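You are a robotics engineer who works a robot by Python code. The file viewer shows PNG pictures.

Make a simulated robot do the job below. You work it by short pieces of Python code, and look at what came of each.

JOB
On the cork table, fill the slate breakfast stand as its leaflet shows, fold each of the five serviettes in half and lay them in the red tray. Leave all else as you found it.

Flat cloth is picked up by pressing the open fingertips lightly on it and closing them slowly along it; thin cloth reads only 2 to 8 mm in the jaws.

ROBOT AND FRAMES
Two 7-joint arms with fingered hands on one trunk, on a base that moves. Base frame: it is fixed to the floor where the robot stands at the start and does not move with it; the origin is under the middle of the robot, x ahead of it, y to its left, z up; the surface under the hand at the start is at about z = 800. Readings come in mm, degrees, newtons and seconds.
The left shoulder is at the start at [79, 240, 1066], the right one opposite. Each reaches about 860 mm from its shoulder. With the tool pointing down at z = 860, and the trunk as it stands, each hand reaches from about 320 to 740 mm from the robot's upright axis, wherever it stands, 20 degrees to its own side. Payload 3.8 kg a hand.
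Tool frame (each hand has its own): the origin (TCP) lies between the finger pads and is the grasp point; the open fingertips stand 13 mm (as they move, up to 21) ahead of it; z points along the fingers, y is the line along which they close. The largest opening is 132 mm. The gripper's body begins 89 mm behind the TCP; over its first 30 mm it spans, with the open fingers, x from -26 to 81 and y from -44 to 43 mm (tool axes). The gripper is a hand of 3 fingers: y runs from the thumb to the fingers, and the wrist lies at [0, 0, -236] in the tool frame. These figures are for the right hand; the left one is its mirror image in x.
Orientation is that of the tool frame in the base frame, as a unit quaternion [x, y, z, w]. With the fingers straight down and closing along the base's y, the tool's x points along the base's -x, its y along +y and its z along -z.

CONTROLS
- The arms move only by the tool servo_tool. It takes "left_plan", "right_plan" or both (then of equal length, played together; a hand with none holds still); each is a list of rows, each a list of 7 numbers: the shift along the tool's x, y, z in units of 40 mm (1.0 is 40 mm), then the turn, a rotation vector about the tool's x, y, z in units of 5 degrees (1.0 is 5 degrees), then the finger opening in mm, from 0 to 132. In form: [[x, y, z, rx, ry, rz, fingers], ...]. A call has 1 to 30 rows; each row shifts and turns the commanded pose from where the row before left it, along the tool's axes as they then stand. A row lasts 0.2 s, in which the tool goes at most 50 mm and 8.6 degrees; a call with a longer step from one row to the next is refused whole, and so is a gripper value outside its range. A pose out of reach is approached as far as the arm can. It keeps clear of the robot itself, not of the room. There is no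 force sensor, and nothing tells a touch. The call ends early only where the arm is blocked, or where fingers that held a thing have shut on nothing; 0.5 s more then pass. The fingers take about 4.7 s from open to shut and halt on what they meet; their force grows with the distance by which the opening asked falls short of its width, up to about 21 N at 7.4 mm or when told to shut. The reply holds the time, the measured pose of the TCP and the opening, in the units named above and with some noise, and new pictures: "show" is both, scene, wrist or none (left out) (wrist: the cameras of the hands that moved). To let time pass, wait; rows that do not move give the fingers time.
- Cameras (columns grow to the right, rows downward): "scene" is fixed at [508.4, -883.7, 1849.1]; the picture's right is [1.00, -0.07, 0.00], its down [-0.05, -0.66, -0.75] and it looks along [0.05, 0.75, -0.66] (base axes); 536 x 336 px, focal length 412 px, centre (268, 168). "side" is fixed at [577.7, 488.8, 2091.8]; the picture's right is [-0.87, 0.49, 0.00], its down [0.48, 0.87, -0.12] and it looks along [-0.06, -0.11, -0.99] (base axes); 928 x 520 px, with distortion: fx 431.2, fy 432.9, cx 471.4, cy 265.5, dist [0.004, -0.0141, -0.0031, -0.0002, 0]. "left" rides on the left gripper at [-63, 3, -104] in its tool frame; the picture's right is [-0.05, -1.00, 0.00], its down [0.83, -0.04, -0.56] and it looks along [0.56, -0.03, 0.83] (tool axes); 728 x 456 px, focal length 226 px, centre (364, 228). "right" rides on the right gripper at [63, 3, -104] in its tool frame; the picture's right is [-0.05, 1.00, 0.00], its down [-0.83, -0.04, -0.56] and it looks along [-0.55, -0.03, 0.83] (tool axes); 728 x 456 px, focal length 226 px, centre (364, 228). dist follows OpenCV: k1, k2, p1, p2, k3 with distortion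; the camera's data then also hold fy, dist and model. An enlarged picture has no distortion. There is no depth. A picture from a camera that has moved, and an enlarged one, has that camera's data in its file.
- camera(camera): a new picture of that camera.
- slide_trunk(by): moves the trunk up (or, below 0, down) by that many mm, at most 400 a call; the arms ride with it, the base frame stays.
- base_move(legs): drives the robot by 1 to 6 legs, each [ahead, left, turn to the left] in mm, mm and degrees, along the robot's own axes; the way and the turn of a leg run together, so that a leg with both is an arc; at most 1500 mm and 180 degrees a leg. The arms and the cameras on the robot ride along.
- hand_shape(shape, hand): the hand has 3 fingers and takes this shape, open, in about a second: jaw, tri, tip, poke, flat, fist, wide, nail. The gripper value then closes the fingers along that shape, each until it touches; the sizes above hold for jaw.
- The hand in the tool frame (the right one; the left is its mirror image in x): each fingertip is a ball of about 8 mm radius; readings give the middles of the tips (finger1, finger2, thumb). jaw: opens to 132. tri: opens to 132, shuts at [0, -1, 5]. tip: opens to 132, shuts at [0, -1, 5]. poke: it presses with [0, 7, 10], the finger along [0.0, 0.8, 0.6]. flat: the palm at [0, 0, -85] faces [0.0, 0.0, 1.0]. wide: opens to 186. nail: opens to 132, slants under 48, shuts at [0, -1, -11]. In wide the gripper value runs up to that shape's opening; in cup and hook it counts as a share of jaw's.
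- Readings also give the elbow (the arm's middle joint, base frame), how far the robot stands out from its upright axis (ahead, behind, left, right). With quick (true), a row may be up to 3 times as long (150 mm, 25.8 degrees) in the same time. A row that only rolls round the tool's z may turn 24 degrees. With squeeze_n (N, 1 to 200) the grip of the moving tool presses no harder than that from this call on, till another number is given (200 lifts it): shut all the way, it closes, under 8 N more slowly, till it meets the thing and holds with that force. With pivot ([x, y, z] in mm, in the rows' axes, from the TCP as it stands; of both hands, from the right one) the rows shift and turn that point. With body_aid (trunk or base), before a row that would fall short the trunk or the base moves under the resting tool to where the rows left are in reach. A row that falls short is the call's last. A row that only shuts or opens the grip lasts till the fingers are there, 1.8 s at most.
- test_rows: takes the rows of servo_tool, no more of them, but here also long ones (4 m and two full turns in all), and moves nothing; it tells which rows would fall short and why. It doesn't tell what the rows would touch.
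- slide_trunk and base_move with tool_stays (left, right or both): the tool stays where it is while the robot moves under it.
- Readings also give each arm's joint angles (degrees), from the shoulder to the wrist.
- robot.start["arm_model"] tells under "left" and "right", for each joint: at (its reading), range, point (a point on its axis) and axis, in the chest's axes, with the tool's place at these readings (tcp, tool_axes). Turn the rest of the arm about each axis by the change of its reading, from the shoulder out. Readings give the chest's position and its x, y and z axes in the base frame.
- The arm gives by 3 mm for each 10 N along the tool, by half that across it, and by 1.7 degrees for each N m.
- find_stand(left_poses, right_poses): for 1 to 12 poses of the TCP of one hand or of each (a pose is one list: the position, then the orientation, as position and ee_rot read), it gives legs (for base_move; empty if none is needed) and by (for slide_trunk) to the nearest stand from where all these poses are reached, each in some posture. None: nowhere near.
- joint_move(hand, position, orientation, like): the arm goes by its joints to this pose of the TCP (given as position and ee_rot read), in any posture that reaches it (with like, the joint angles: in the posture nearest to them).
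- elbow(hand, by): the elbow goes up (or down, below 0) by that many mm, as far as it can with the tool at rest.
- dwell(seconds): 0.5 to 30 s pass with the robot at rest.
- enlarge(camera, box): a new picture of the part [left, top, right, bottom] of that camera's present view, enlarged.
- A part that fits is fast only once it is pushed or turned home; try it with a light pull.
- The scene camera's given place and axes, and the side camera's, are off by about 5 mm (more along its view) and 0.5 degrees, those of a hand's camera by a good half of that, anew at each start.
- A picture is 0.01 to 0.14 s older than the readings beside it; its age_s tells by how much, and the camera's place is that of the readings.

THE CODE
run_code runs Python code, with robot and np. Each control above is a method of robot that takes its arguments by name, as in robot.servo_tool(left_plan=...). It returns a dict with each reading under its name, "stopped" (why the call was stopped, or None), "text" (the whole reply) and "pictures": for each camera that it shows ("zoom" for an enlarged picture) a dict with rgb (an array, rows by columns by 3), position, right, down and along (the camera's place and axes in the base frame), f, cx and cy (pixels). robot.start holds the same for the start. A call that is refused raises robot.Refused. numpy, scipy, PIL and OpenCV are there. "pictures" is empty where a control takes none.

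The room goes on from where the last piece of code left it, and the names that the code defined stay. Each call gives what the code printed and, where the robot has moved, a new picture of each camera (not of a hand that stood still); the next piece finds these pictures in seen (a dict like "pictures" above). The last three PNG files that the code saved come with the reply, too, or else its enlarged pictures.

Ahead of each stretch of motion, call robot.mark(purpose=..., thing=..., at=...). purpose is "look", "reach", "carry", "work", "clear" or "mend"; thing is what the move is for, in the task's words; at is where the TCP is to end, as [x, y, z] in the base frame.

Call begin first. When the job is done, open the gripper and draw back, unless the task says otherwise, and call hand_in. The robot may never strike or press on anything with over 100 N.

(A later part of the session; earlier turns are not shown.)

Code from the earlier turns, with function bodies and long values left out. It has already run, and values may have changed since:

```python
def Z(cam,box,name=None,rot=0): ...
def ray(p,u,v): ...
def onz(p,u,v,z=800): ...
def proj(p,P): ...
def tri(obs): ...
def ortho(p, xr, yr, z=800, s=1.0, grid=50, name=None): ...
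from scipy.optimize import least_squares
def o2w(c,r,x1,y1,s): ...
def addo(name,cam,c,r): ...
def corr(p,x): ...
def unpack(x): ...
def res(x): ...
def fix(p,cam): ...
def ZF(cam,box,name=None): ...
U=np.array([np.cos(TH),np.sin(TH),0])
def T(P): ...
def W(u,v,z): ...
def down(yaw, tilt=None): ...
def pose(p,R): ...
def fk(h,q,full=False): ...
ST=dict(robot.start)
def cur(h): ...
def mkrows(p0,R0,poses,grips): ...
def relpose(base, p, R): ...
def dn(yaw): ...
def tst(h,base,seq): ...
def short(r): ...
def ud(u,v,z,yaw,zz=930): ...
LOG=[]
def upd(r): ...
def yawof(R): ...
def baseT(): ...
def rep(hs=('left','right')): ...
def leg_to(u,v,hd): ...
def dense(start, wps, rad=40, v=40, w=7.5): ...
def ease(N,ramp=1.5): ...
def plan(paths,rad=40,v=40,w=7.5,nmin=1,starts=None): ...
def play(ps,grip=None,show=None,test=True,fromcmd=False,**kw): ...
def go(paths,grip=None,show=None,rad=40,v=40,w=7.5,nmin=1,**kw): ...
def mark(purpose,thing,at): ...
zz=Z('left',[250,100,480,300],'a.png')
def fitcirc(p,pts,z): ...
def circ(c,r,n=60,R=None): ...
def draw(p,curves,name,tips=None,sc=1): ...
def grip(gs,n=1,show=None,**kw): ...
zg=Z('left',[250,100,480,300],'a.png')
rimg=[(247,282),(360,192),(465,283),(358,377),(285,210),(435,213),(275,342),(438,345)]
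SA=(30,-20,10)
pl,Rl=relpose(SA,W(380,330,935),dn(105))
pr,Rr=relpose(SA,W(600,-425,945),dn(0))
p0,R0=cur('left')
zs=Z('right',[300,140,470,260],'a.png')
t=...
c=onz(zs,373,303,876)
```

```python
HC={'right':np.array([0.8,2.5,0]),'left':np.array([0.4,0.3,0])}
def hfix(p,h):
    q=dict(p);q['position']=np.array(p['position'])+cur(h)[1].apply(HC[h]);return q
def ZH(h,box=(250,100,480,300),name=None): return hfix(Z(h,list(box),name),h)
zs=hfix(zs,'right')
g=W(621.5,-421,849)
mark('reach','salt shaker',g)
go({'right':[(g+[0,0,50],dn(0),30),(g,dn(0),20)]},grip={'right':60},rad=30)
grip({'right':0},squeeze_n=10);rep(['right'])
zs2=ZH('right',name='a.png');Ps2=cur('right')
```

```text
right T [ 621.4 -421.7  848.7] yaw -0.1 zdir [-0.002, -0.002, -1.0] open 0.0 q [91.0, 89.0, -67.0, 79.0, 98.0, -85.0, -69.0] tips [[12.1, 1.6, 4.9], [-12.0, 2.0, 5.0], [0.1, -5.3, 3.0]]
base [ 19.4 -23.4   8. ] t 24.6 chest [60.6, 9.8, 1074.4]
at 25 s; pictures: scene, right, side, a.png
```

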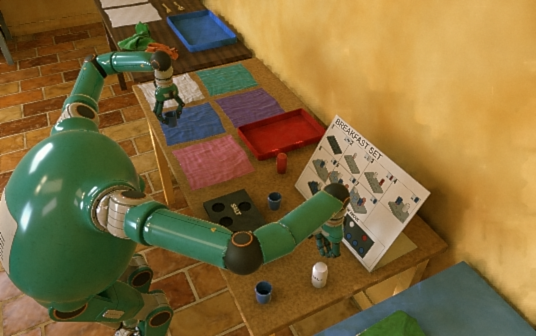

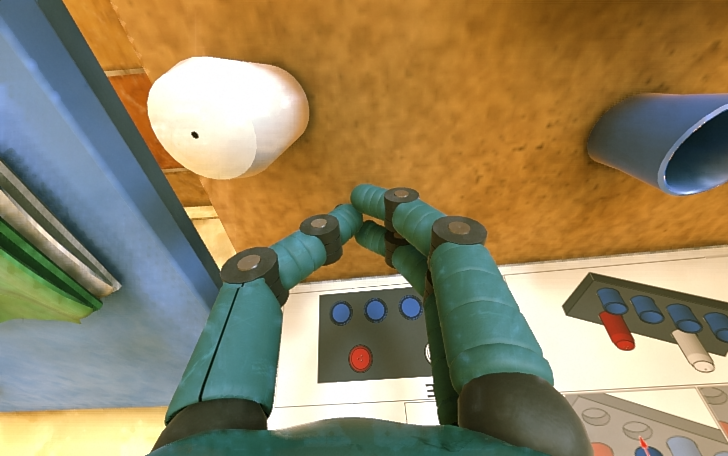

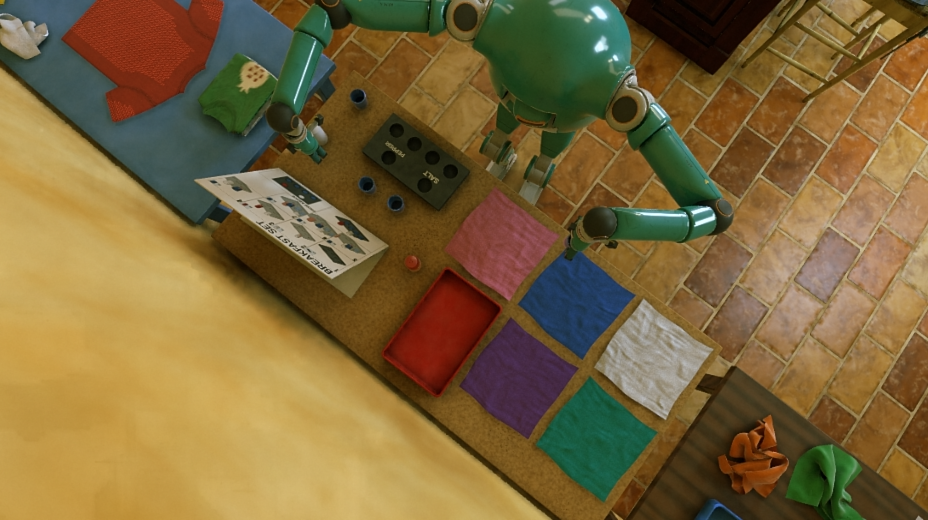

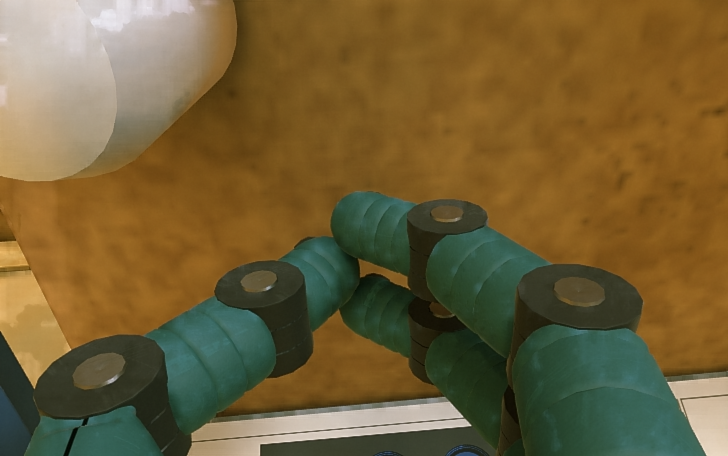

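```python
for l in LOG[-3:]:
    print(l['time'],l['stopped'],T(l['right_position']),l['right_opening'],l['right_fingertips'],l['right_joint angles'])
pr_=hfix(seen['right'],'right')
print(T(onz(pr_,195,134,877)))
a=ZF('scene',[290,225,370,300],'a.png')
b=ZF('side',[270,90,370,180],'b.png')
c=ZH('right',(120,30,420,260),'c.png')
```

```text
20.3 None [ 578.  -440.8  945.2] 66.0 [[11.0, 40.8, 4.7], [-11.6, 40.6, 4.6], [-0.3, -42.0, 3.8]] [98.9, 99.5, -65.1, 85.9, 102.6, -94.8, -68.1]
21.9 None [ 621.4 -421.4  848.3] 59.2 [[11.8, 38.1, 4.7], [-12.0, 38.2, 4.7], [-0.7, -38.8, 3.8]] [91.3, 88.7, -67.0, 78.7, 97.7, -85.1, -69.4]
24.6 None [ 621.4 -421.7  848.7] 0.0 [[12.1, 1.6, 4.9], [-12.0, 2.0, 5.0], [0.1, -5.3, 3.0]] [91.3, 88.8, -67.0, 78.7, 97.8, -85.1, -69.4]
[ 569.5 -470.1  877. ]
at 25 s; pictures: a.png, b.png, c.png
```

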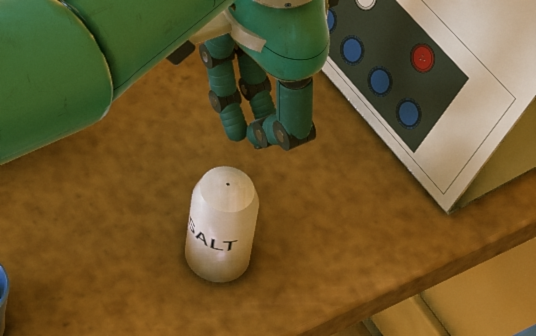

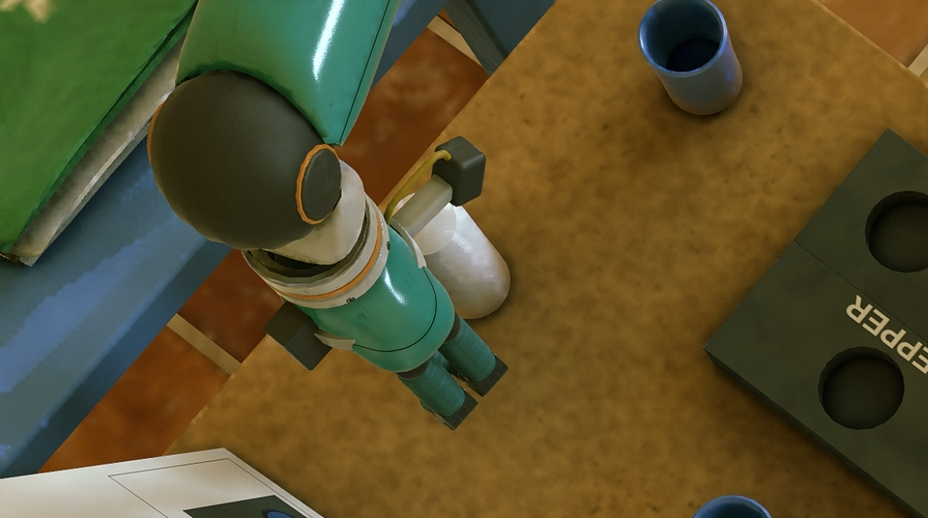

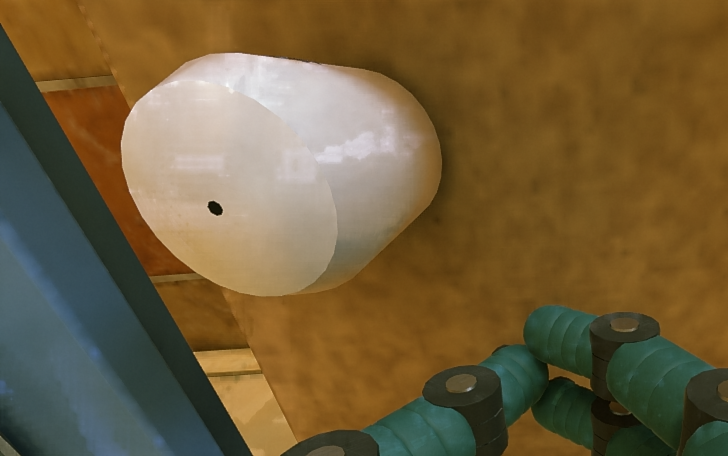

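```python
for z in (874,877,880): print(T(onz(c,215,208,z)))
cc,rr,e=fitcirc(c,[(385,74),(410,92),(428,117),(439,145),(441,172),(433,200)],800);print(T(cc),rr,e)
print(T(tri([(c,215,208),(a,228,184)])[0]))
g=W(569,-470.5,843)
mark('mend','salt shaker',g)
p0,R0=cur('right')
go({'right':[(p0+[0,0,58],R0),(g+[0,0,62],dn(0))]},grip={'right':68},v=12,rad=20,nmin=11)
rep(['right'])
zs3=ZH('right',name='a.png')
```

```text
[ 570.2 -472.4  874. ]
[ 569.8 -470.3  877. ]
[ 569.3 -468.1  880. ]
[ 569.6 -472.   800. ] 21.95010298053495 0.04833532979264702
[ 570.1 -475.1  869.8]
right T [ 569.1 -471.   904.3] yaw 0.2 zdir [-0.004, 0.001, -1.0] open 67.6 q [90.0, 102.0, -64.0, 86.0, 103.0, -88.0, -74.0] tips [[12.0, 42.2, 5.4], [-12.5, 42.3, 4.8], [0.1, -42.7, 4.1]]
base [ 19.4 -23.4   8. ] t 27.3 chest [60.6, 9.7, 1074.4]
at 27 s; pictures: scene, right, side, a.png
```

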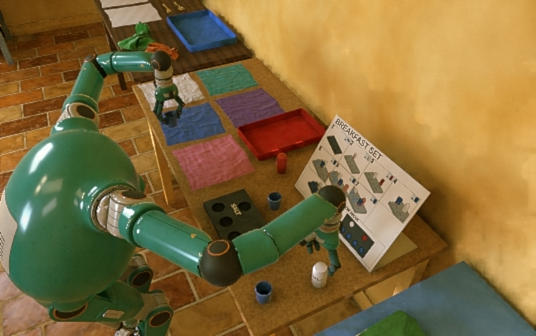

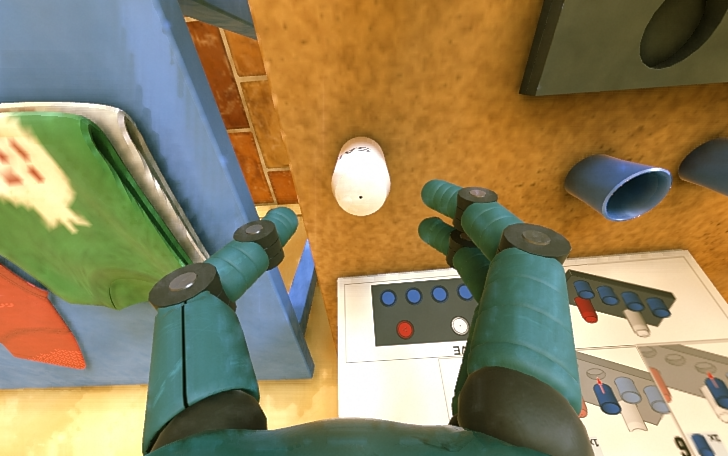

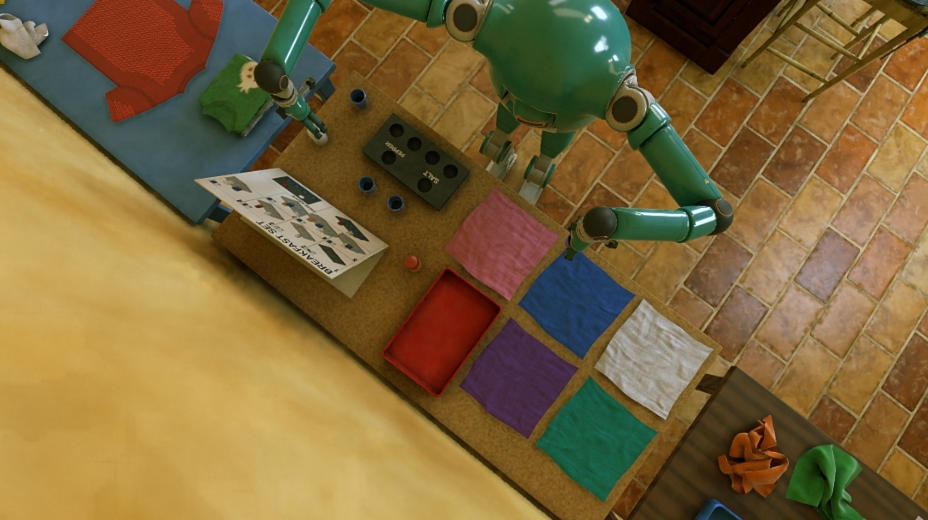

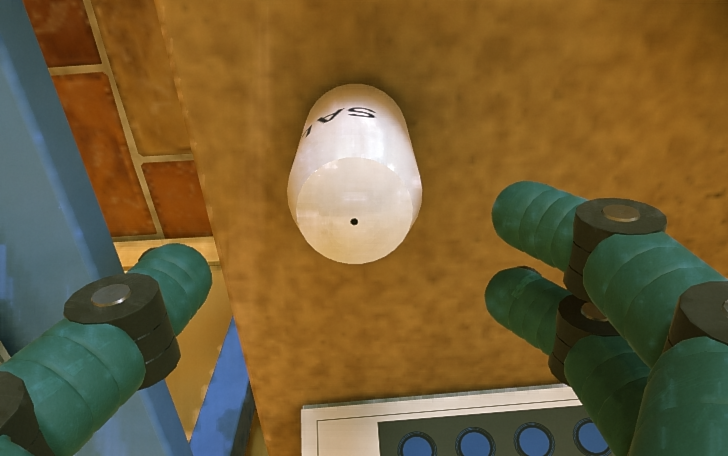

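```python
X,e=tri([(c,215,208),(zs3,354,221)]);print(T(X),e)
cc,rr,e=fitcirc(zs3,[(307,121),(318,100),(335,88),(355,84),(378,89),(396,104),(405,122)],800);print(T(cc),rr,e)
g=np.array([X[0],X[1],843])
mark('reach','salt shaker',g)
go({'right':[(g,dn(0))]},grip={'right':56},v=15)
rep(['right'])
zs4=ZH('right',name='a.png')
print(T(onz(zs4,350,250,877)))
```

```text
[ 569.6 -471.1  875.3] [0.5, 0.5]
[ 568.  -471.1  800. ] 20.539884937177693 0.0634999586327479
right T [ 569.8 -470.6  843.2] yaw 0.2 zdir [0.007, 0.005, -1.0] open 55.6 q [83.0, 101.0, -66.0, 88.0, 102.0, -78.0, -74.0] tips [[12.0, 35.3, 5.3], [-11.8, 35.3, 5.1], [-0.3, -36.4, 3.6]]
base [ 19.4 -23.4   8. ] t 28.9 chest [60.6, 9.8, 1074.4]
[ 544.3 -469.1  877. ]
at 29 s; pictures: scene, right, side, a.png
```

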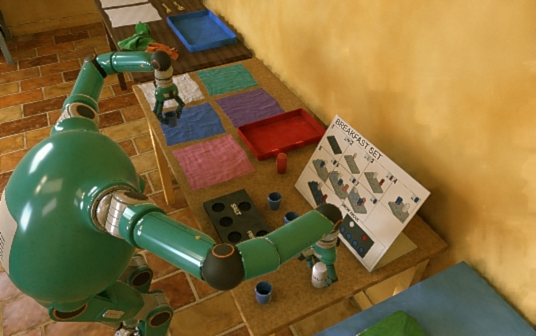

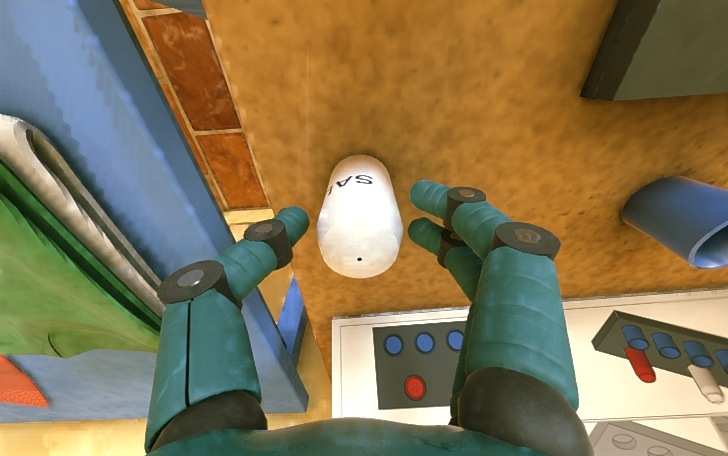

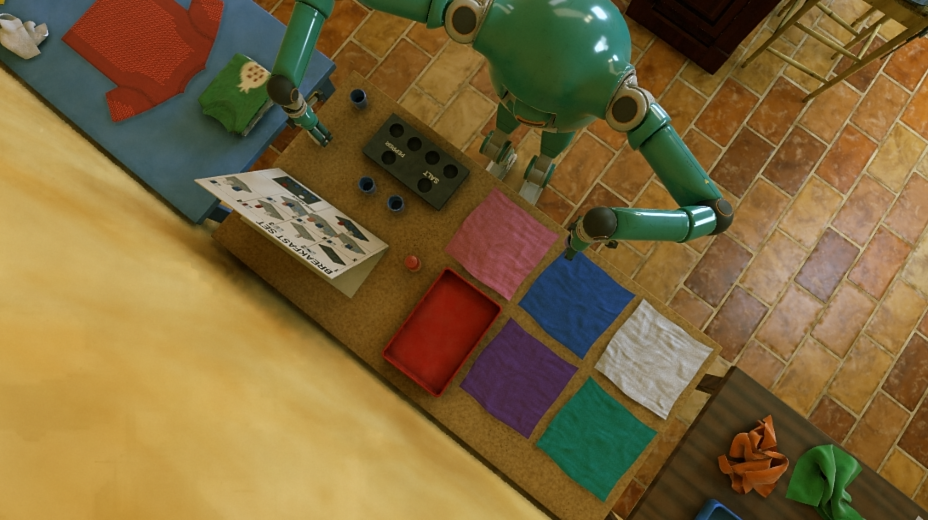

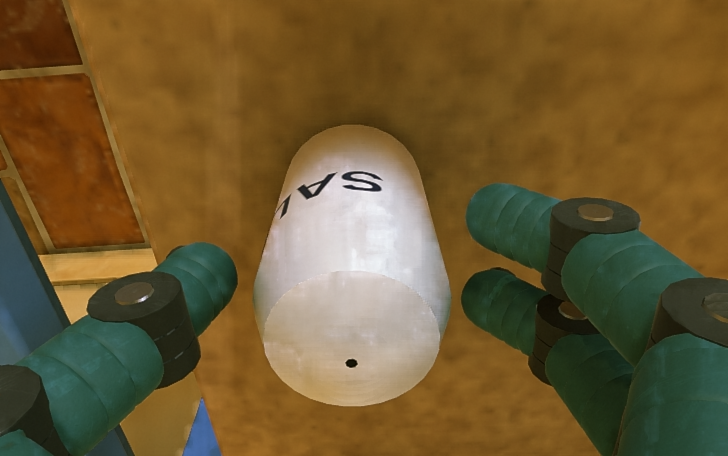

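```python
print(T(onz(zs4,351,363,875.5)))
grip({'right':32},squeeze_n=10);rep(['right'])
zs5=ZH('right',name='a.png');Ps5=cur('right')
```

```text
[ 569.  -470.4  875.5]
right T [ 569.7 -470.8  843.3] yaw 0.1 zdir [0.007, 0.005, -1.0] open 36.8 q [83.0, 101.0, -66.0, 88.0, 102.0, -78.0, -74.0] tips [[11.8, 26.5, 5.5], [-12.1, 25.2, 4.8], [-0.1, -24.9, 4.3]]
base [ 19.4 -23.4   8. ] t 30.3 chest [60.6, 9.7, 1074.4]
at 30 s; pictures: scene, right, side, a.png
```

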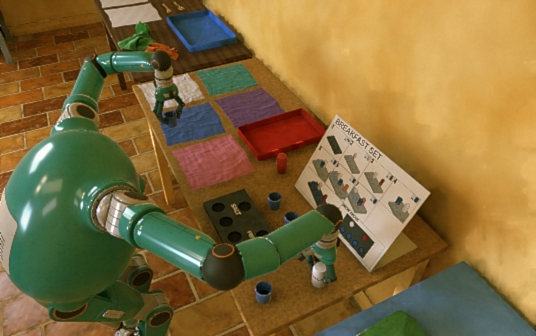

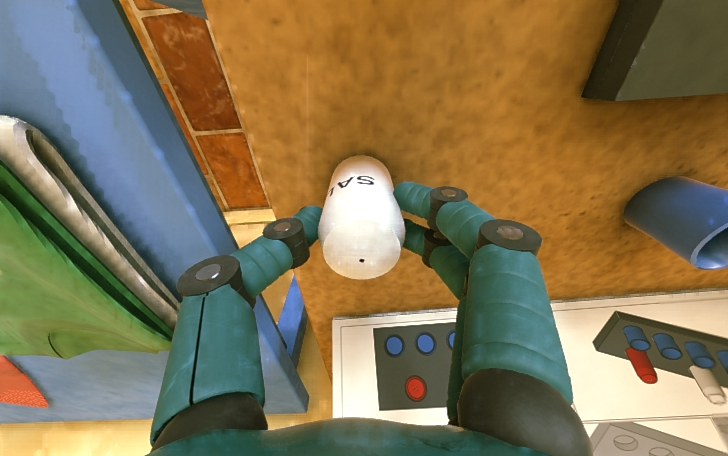

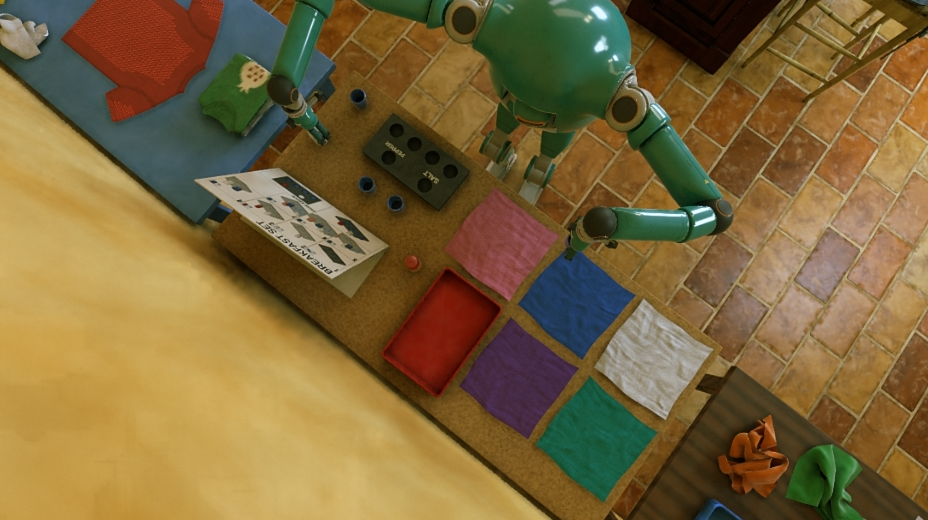

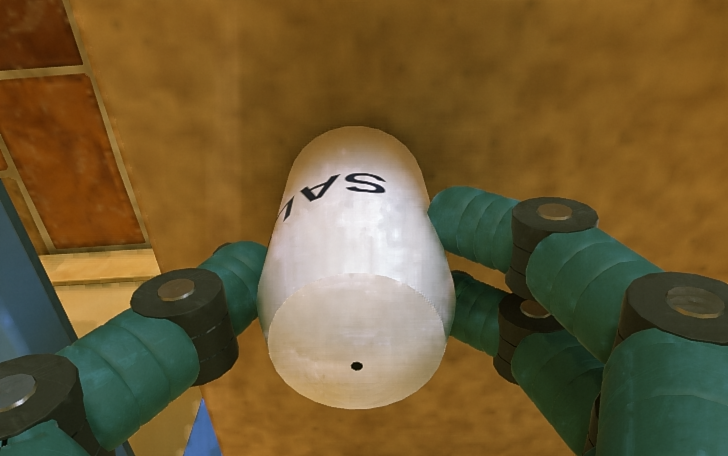

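```python
mark('carry','salt shaker',W(486,-123,850))
p0,R0=cur('right')
go({'right':[(p0+[0,0,70],R0),(W(486,-123,915),dn(10)),(W(486,-123,885),dn(10),20)]},rad=45)
rep(['right'])
zh=ZH('right',(270,90,460,290),name='a.png')
```

```text
right T [ 486.6 -122.2  884.1] yaw 9.8 zdir [-0.002, -0.002, -1.0] open 36.6 q [105.0, 69.0, -66.0, 118.0, 96.0, -92.0, -19.0] tips [[11.8, 26.5, 5.5], [-12.1, 25.2, 4.8], [-0.1, -24.9, 4.3]]
base [ 19.5 -23.5   8. ] t 33.4 chest [60.6, 9.9, 1075.1]
at 33 s; pictures: scene, right, side, a.png
```

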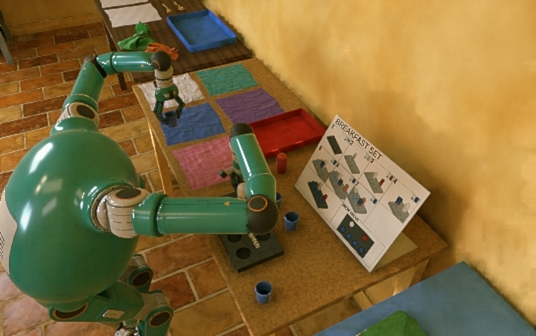

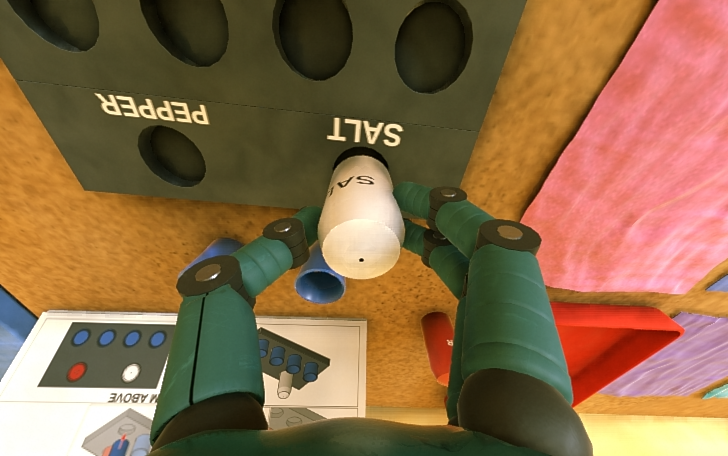

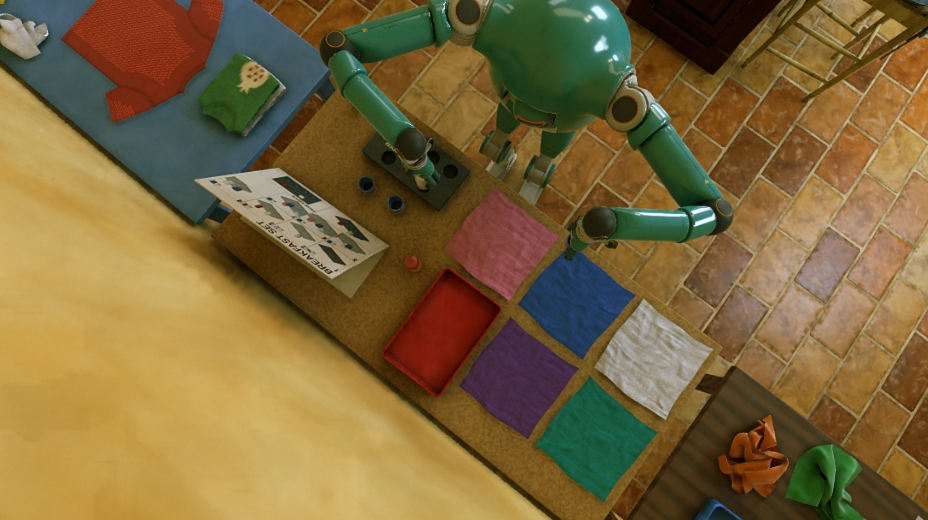

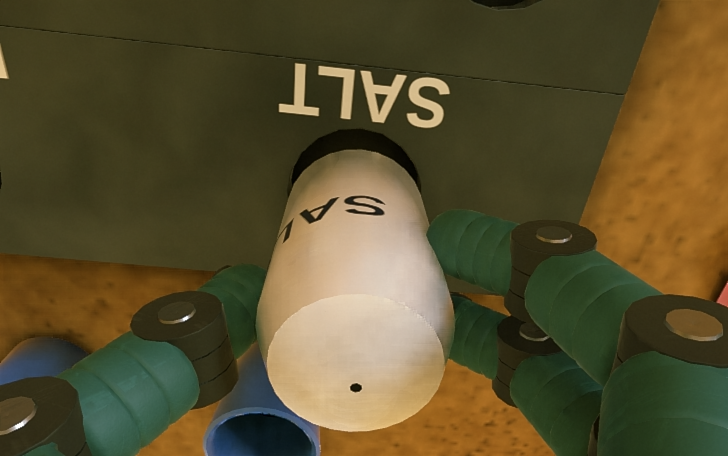

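```python
from scipy import ndimage as ndi
def edgefit(p,c0,r0,z,sign=1,arc=None,dr=5,n=90,chan=None):
    # sign=+1: brighter outside.
    g=np.asarray(p['rgb'],float);g=g.mean(2) if chan is None else g@np.array(chan)
    c=np.array([c0[0],c0[1],z],float)
    for it in range(3):
        an=np.linspace(0,2*np.pi,n,endpoint=False) if arc is None else np.radians(np.linspace(arc[0],arc[1],n)+22.5)
        rs=np.arange(r0-dr,r0+dr,.1);Q=[]
        for a in an:
            X=c+np.outer(rs,[np.cos(a),np.sin(a),0]);uv=proj(p,X)
            if uv.min()<1 or uv[:,0].max()>g.shape[1]-2 or uv[:,1].max()>g.shape[0]-2: continue
            s=ndi.map_coordinates(g,[uv[:,1],uv[:,0]],order=1);d=sign*ndi.gaussian_filter1d(s,4,order=1);Q.append(X[np.argmax(d)][:2])
        Q=np.array(Q)
        so=least_squares(lambda x:np.linalg.norm(Q-x[:2],axis=1)-x[2],[c[0],c[1],r0],loss='cauchy',f_scale=.3)
        c[:2]=so.x[:2];r0=so.x[2];dr=max(2,dr*.6)
    return c,r0,np.median(abs(so.fun))
pf=hfix(seen['right'],'right')
zw=ZH('right',(100,0,500,250))
HOL={'h1':(404,-90),'h2':(404,-160),'hP':(486,-265),'h3':(404,-230)}
for z in (816,820,824):
    print(z)
    for k,(u,v) in HOL.items():
        c_,r_,e=edgefit(zw,W(u,v,z),22,z);print(' ',k,T(c_),round(r_,2),round(e,2))
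    c_,r_,e=edgefit(zh,W(486,-124,z),22,z,arc=(125,250),dr=3);print('  hS',T(c_),round(r_,2),round(e,2))
zb=cur('right')[0][2]-43.3
print('foot',[T(x) if np.ndim(x) else x for x in edgefit(zh,W(486,-122,zb),20.5,zb,sign=-1,arc=(125,250),dr=3)])
print('top',T(onz(zh,356,387,zb+75.5)))
```

```text
816
  h1 [403.5 -88.3 816. ] 23.02 0.1
  h2 [ 404.7 -159.8  816. ] 23.08 0.09
  hP [ 487.9 -265.3  816. ] 24.44 0.78
  h3 [ 405.8 -231.6  816. ] 23.36 0.1
  hS [ 487.5 -122.5  816. ] 22.89 0.1
820
  h1 [403.9 -89.2 820. ] 22.48 0.1
  h2 [ 405.2 -159.1  820. ] 22.54 0.09
  hP [ 489.  -262.8  820. ] 22.76 0.1
  h3 [ 406.2 -229.1  820. ] 22.83 0.08
  hS [ 485.9 -122.6  820. ] 22.34 0.1
824
  h1 [404.4 -90.1 824. ] 21.95 0.1
  h2 [ 405.6 -158.3  824. ] 22.01 0.1
  hP [ 487.4 -259.6  824. ] 22.22 0.09
  h3 [ 406.6 -226.7  824. ] 22.28 0.09
  hS [ 484.4 -122.7  824. ] 21.81 0.09
foot [array([ 485.1, -122.1,  840.8]), np.float64(20.979954608900346), np.float64(0.008001944378371206)]
top [ 486.3 -120.8  916.3]
at 33 s; pictures: 089_zoom.png
```

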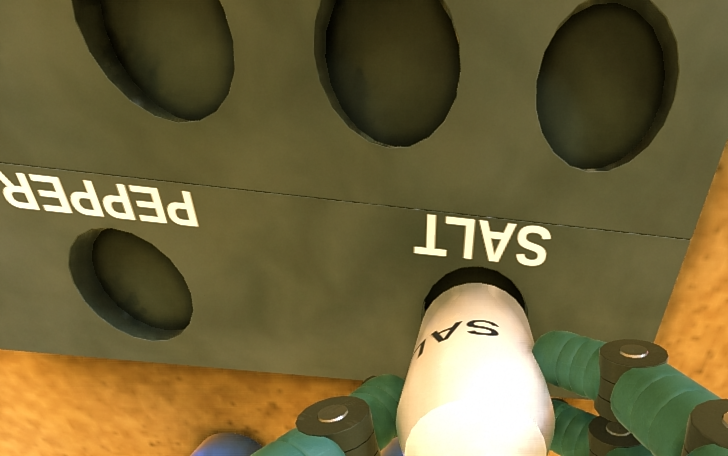

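```python
for (u,v),cen in [((327,70),(405.2,-159.1)),((93,262),(489,-262.8)),((120,316),(489,-262.8)),((664,80),(403.9,-89.2)),((120,58),(406.2,-229.1))]:
    zs_=np.arange(795,820,.1);d=[abs(np.linalg.norm(T(onz(zw,u,v,z))[:2]-cen)-22.5) for z in zs_];print(zs_[np.argmin(d)])
```

```text
809.0000000000032
808.5000000000031
813.0000000000041
808.000000000003
807.9000000000029
at 33 s; pictures: none, as the robot has not moved
```

```python
p0,R0=cur('right');g=p0+W(0.8,-0.5,-33)
mark('carry','salt shaker',g)
go({'right':[(g+[0,0,16],dn(10),10),(g,dn(10),6)]},rad=5)
rep(['right']);print(T(g))
zi=ZH('right',(270,90,460,290),name='a.png')
```

```text
right T [ 487.8 -122.1  853.9] yaw 9.8 zdir [0.002, -0.0, -1.0] open 36.8 q [102.0, 68.0, -68.0, 118.0, 92.0, -89.0, -19.0] tips [[11.8, 26.5, 5.5], [-11.6, 25.1, 3.4], [0.8, -25.8, 3.9]]
base [ 19.4 -23.4   8. ] t 34.9 chest [60.1, 9.7, 1075.3]
[ 487.4 -122.7  851.1]
at 35 s; pictures: scene, right, side, a.png
```

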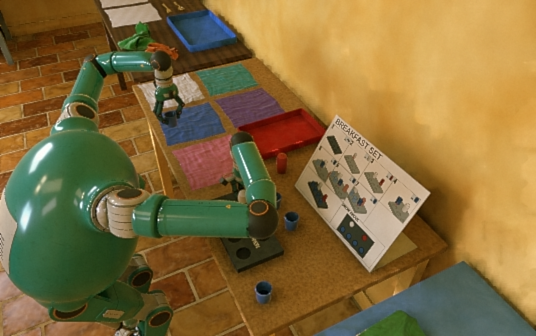

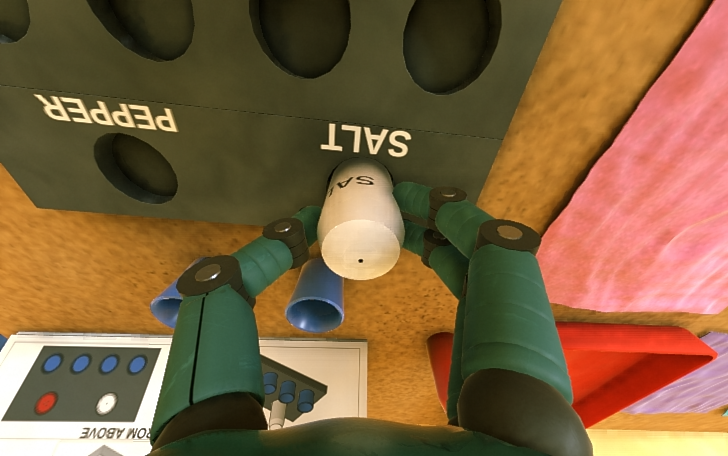

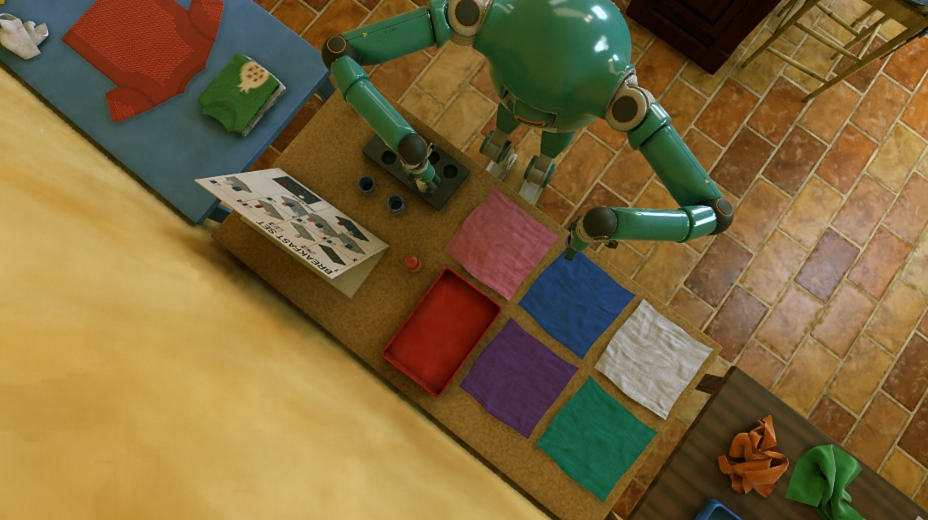

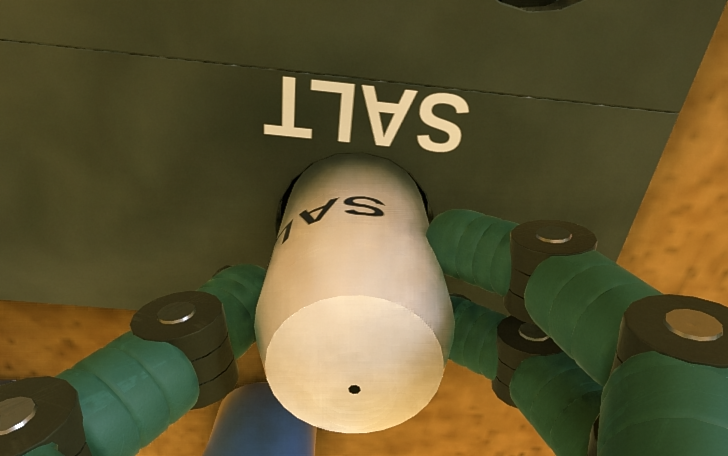

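```python
p0,R0=cur('right')
mark('clear','salt shaker',p0+[0,0,60])
grip({'right':52})
mark('reach','pepper shaker',W(694,2,843))
go({'right':[(p0+[0,0,75],R0),(W(692,2,925),dn(0)),(W(692,2,902),dn(0),25)]},grip={'right':62},rad=28)
rep(['right'])
zp=ZH('right',name='a.png')
```

```text
right T [691.3   2.5 902. ] yaw 0.2 zdir [0.002, -0.002, -1.0] open 62.0 q [119.0, 28.0, -70.0, 38.0, 88.0, -96.0, -47.0] tips [[12.1, 37.4, 5.2], [-11.8, 39.4, 5.8], [-0.3, -39.8, 3.7]]
base [ 19.5 -23.5   8. ] t 38.6 chest [60.6, 9.6, 1074.3]
at 39 s; pictures: scene, right, side, a.png
```

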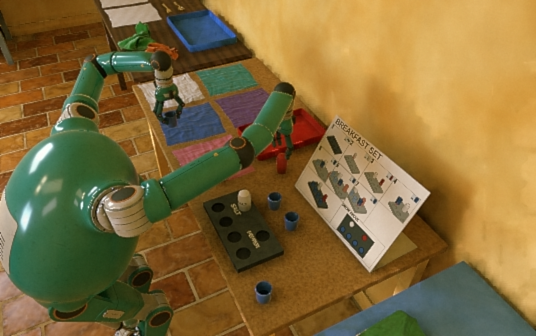

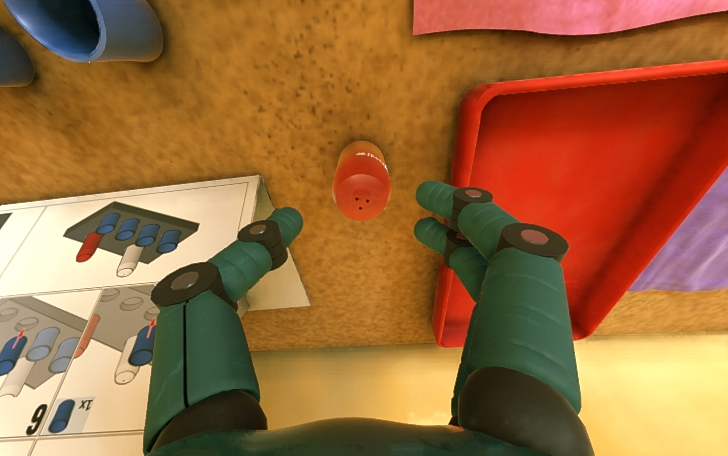

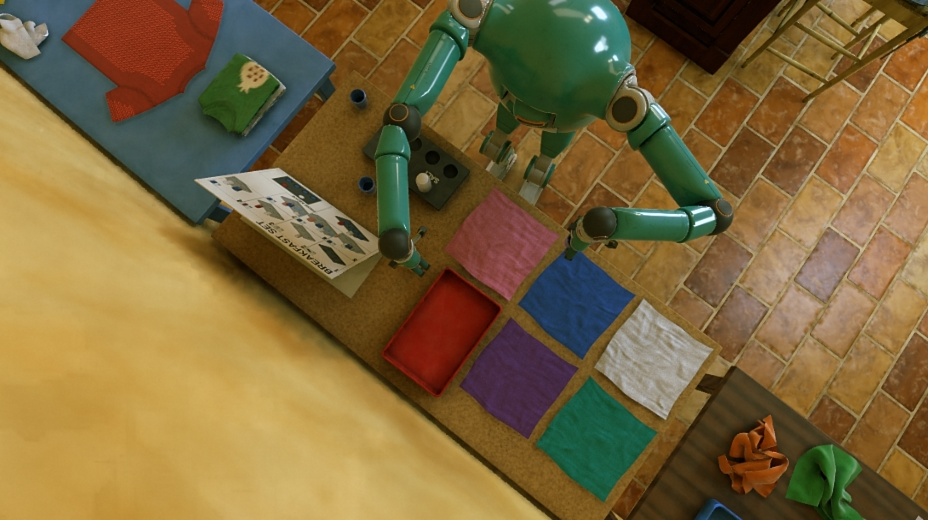

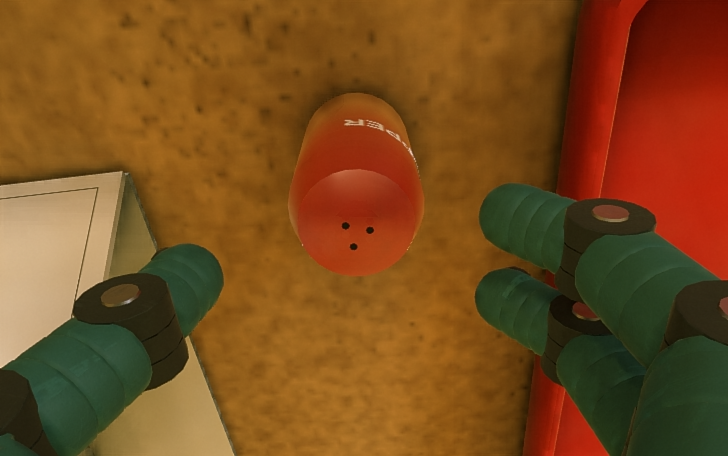

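```python
X=onz(zp,356.3,234.3,875.5);print(T(X))
cc,rr,e=fitcirc(zp,[(307,130),(318,109),(335,97),(356,93),(378,98),(396,112),(406,132)],800);print(T(cc),rr,e)
g=np.array([X[0],X[1],843])-0.5*U
go({'right':[(g,dn(0))]},grip={'right':54},v=18)
rep(['right'])
zp2=ZH('right',name='a.png')
def redc(p):
    im=p['rgb'].astype(int);m=(im[...,0]>2.6*im[...,1])&(im[...,0]>90);m[:,470:]=0
    ys,xs=np.nonzero(m);return xs.mean(),ys.mean(),len(xs)
print(redc(zp2))
```

```text
[694.5   3.1 875.5]
[693.8   2.3 800. ] 20.626028695107465 0.07402038611336619
right T [694.4   3.3 842.5] yaw 0.3 zdir [0.002, -0.0, -1.0] open 53.2 q [114.0, 27.0, -73.0, 38.0, 89.0, -90.0, -47.0] tips [[11.1, 36.2, 4.1], [-11.9, 33.8, 5.3], [0.0, -36.3, 4.0]]
base [ 19.4 -23.4   8. ] t 40.0 chest [60.4, 9.9, 1074.0]
(np.float64(351.8435581694541), np.float64(276.00485204925565), 27205)
at 40 s; pictures: scene, right, side, a.png
```

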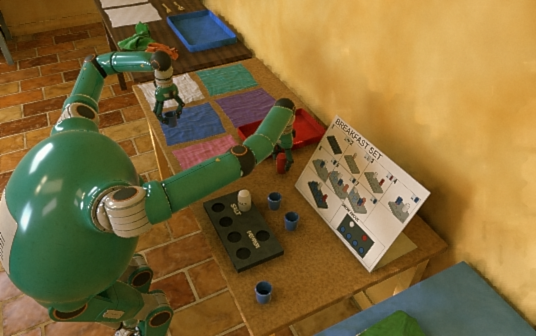

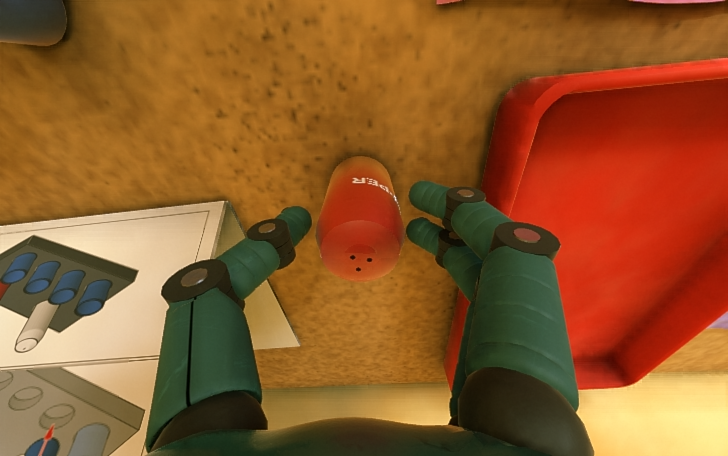

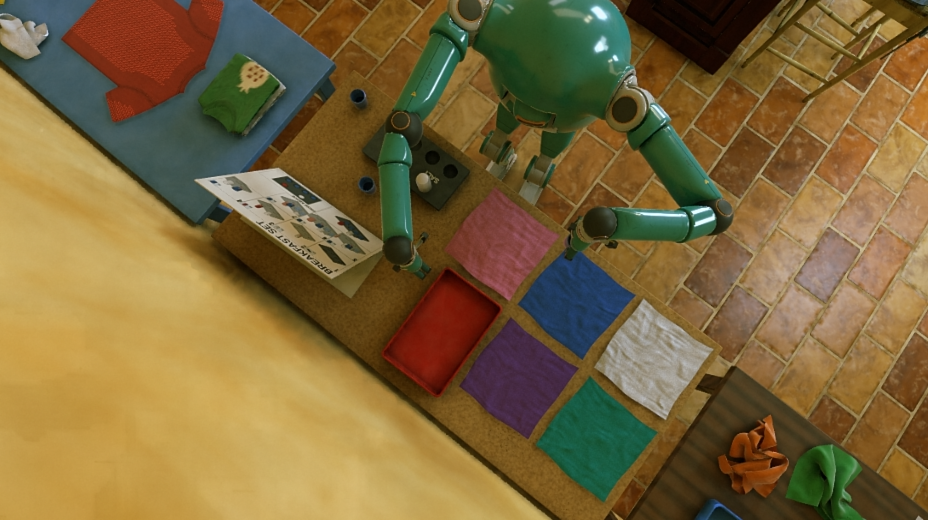

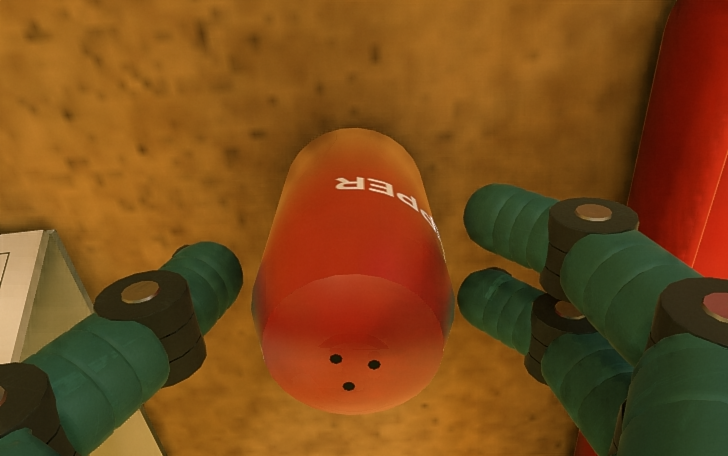

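```python
grip({'right':32},squeeze_n=10);rep(['right'])
assert ST['right_opening']>34
zgp=cur('right')[0][2]-800
mark('carry','pepper shaker',W(488,-263,853))
p0,R0=cur('right')
go({'right':[(p0+[0,0,80],R0),(W(488,-263,925),dn(15)),(W(488,-263,884),dn(15),20)]},rad=40)
rep(['right'])
zh=ZH('right',(270,90,460,290),name='a.png')
c_,r_,e=edgefit(zh,W(488,-263,821),22.4,821,arc=(125,250),dr=3);print('hole',T(c_),r_,e)
zb=cur('right')[0][2]-zgp
f_,r_,e=edgefit(zh,np.r_[cur('right')[0][:2],zb],20.8,zb,sign=-1,arc=(125,250),dr=3,chan=[1,0,0]);print('foot',T(f_),r_,e)
```

```text
right T [694.5   3.  842.4] yaw 0.2 zdir [0.002, -0.0, -1.0] open 36.6 q [114.0, 27.0, -73.0, 38.0, 89.0, -90.0, -47.0] tips [[11.5, 26.7, 3.8], [-12.3, 24.9, 5.1], [0.0, -26.3, 4.1]]
base [ 19.4 -23.4   8. ] t 41.5 chest [60.5, 9.8, 1074.0]
right T [ 486.4 -262.3  884.9] yaw 14.7 zdir [-0.006, 0.0, -1.0] open 36.4 q [96.0, 94.0, -63.0, 122.0, 100.0, -87.0, -44.0] tips [[12.2, 26.3, 4.2], [-12.3, 24.9, 5.1], [0.0, -26.3, 4.1]]
base [ 19.4 -23.4   8. ] t 44.6 chest [60.6, 9.8, 1073.8]
hole [ 486.6 -261.7  821. ] 22.350495684468353 0.09006898668586949
foot [ 484.8 -262.2  842.5] 20.956975065742533 0.009433285733305041
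at 45 s; pictures: scene, right, side, a.png
```

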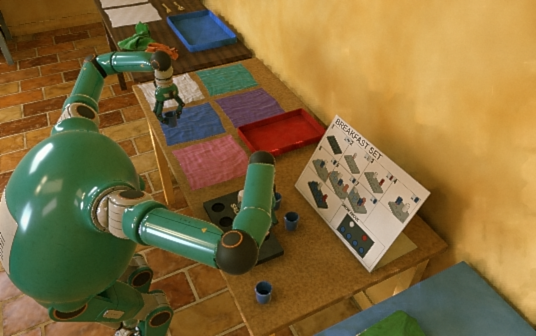

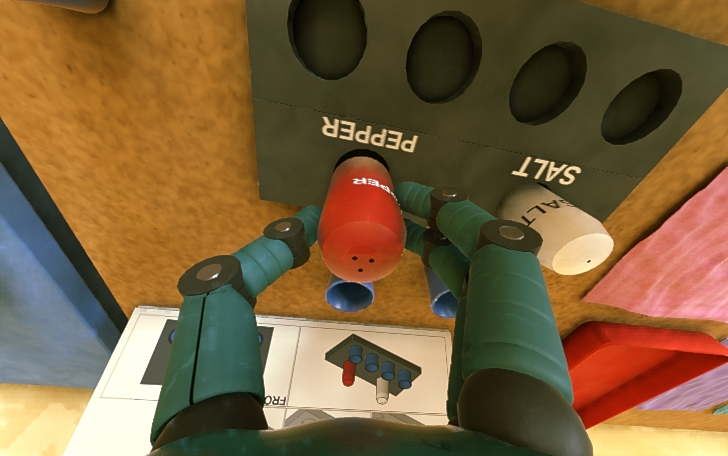

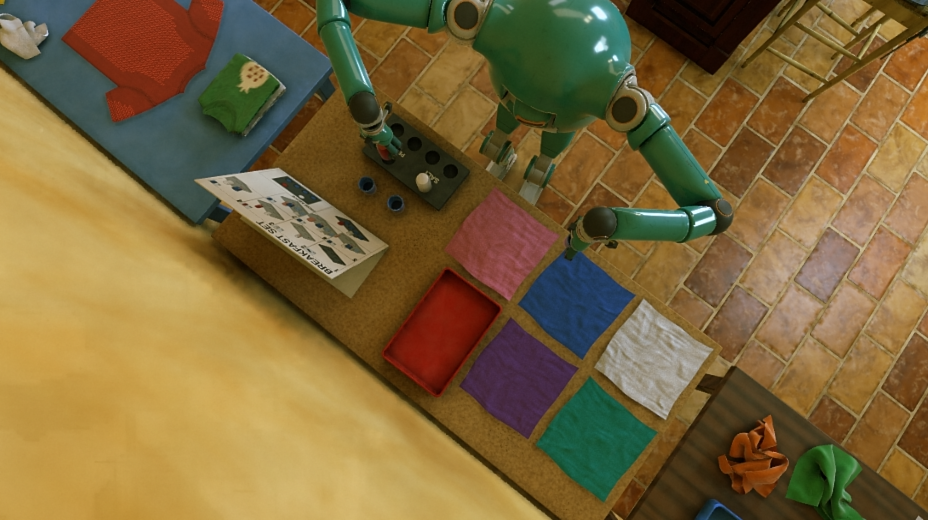

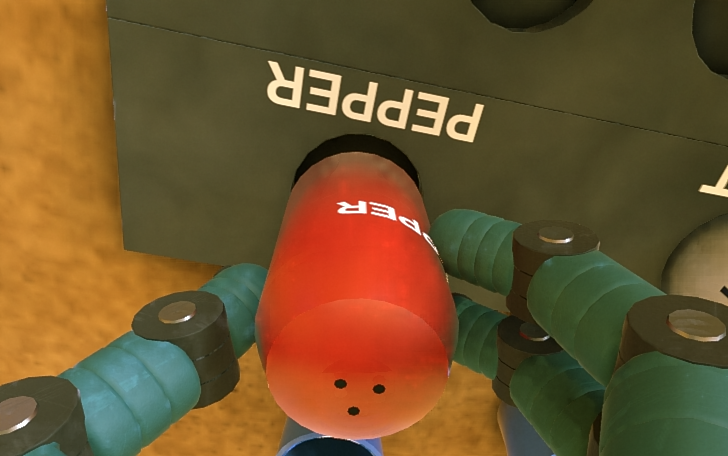

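```python
p0,R0=cur('right');g=p0+(c_-f_)*[1,1,0]-0.25*U;g[2]=800+zgp+24.5
go({'right':[(g,dn(15))]},v=10)
p1=cur('right')[0];print(T(p1),T(g))
g[2]=800+zgp+9.5
go({'right':[(g,dn(15))]},v=6)
rep(['right']);print(T(g))
zi=ZH('right',(270,90,460,290),name='a.png')
```

```text
[ 488.7 -262.5  866.5] [ 488.  -261.8  866.9]
right T [ 487.6 -261.6  852.3] yaw 15.2 zdir [0.002, -0.002, -1.0] open 36.4 q [93.0, 93.0, -65.0, 123.0, 96.0, -83.0, -44.0] tips [[12.2, 26.3, 4.2], [-12.3, 24.9, 5.1], [0.0, -26.3, 4.1]]
base [ 19.4 -23.4   8. ] t 46.8 chest [60.6, 9.8, 1073.8]
[ 488.  -261.8  851.9]
at 47 s; pictures: scene, right, side, a.png
```

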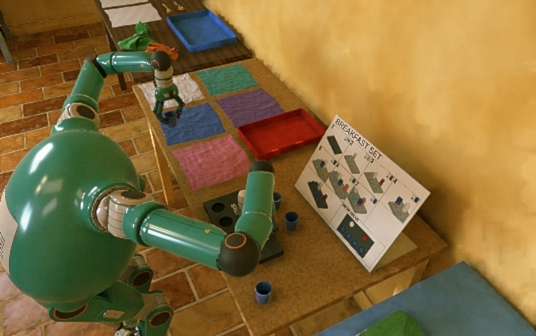

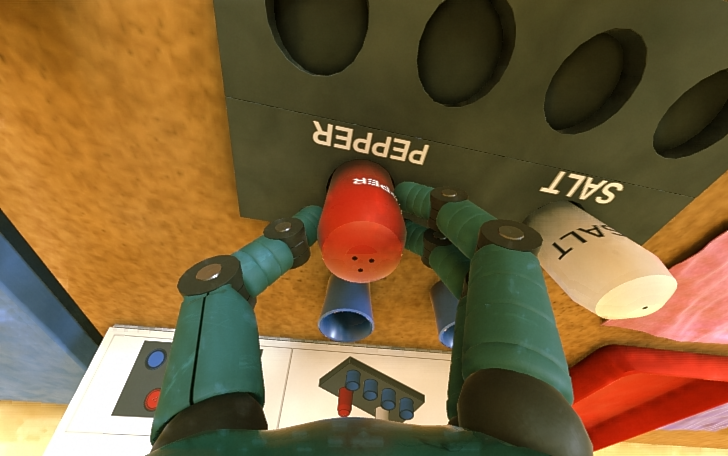

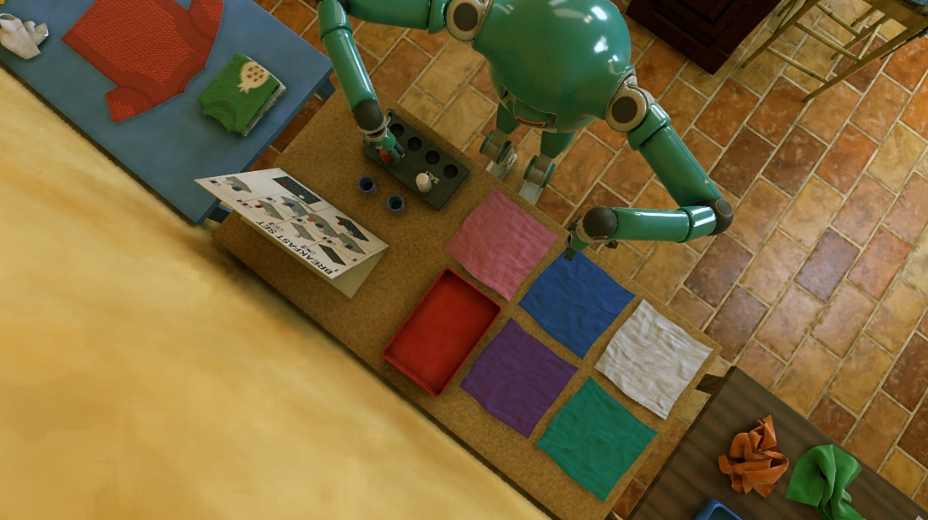

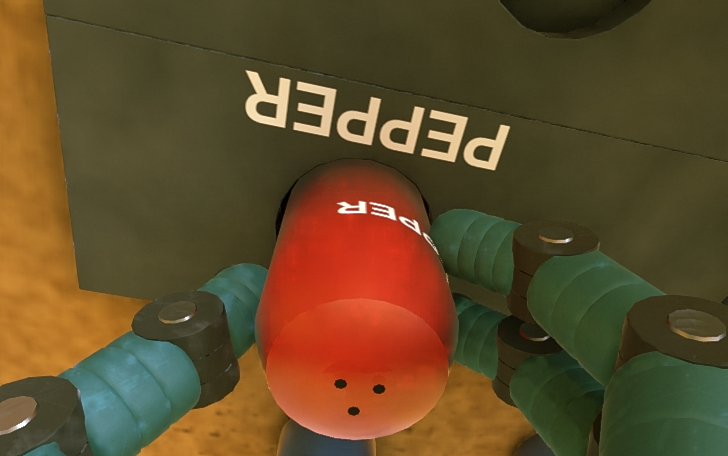

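```python
p0,R0=cur('right')
mark('clear','pepper shaker',p0+[0,0,60])
grip({'right':52})
mark('carry','blue cup',W(404,-89,846))
go({'right':[(p0+[0,0,72],R0),(W(594,-257,922),dn(55)),(W(594,-257,895),dn(55))],'left':[(W(404,-89,925),dn(105)),(W(404,-89,877),dn(105),20)]},grip={'right':64},rad=25)
rep()
zh=ZH('left',(270,90,460,290),name='a.png')
zc=ZH('right',name='b.png')
```

```text
left T [403.8 -89.5 876.2] yaw 104.9 zdir [-0.001, 0.002, -1.0] open 36.4 q [117.0, 19.0, -70.0, 97.0, -89.0, 95.0, 109.0] tips [[-11.7, 27.4, 4.6], [11.8, 25.4, 5.0], [-0.1, -26.6, 3.5]]
right T [ 594.3 -257.1  894.6] yaw 54.7 zdir [-0.004, 0.007, -1.0] open 63.6 q [100.0, 80.0, -63.0, 96.0, 96.0, -93.0, -97.0] tips [[12.1, 40.6, 4.4], [-12.4, 39.7, 5.2], [-0.4, -41.1, 3.9]]
base [ 19.4 -23.4   8. ] t 51.2 chest [60.7, 9.6, 1075.2]
at 51 s; pictures: scene, right, left, side, a.png, b.png
```

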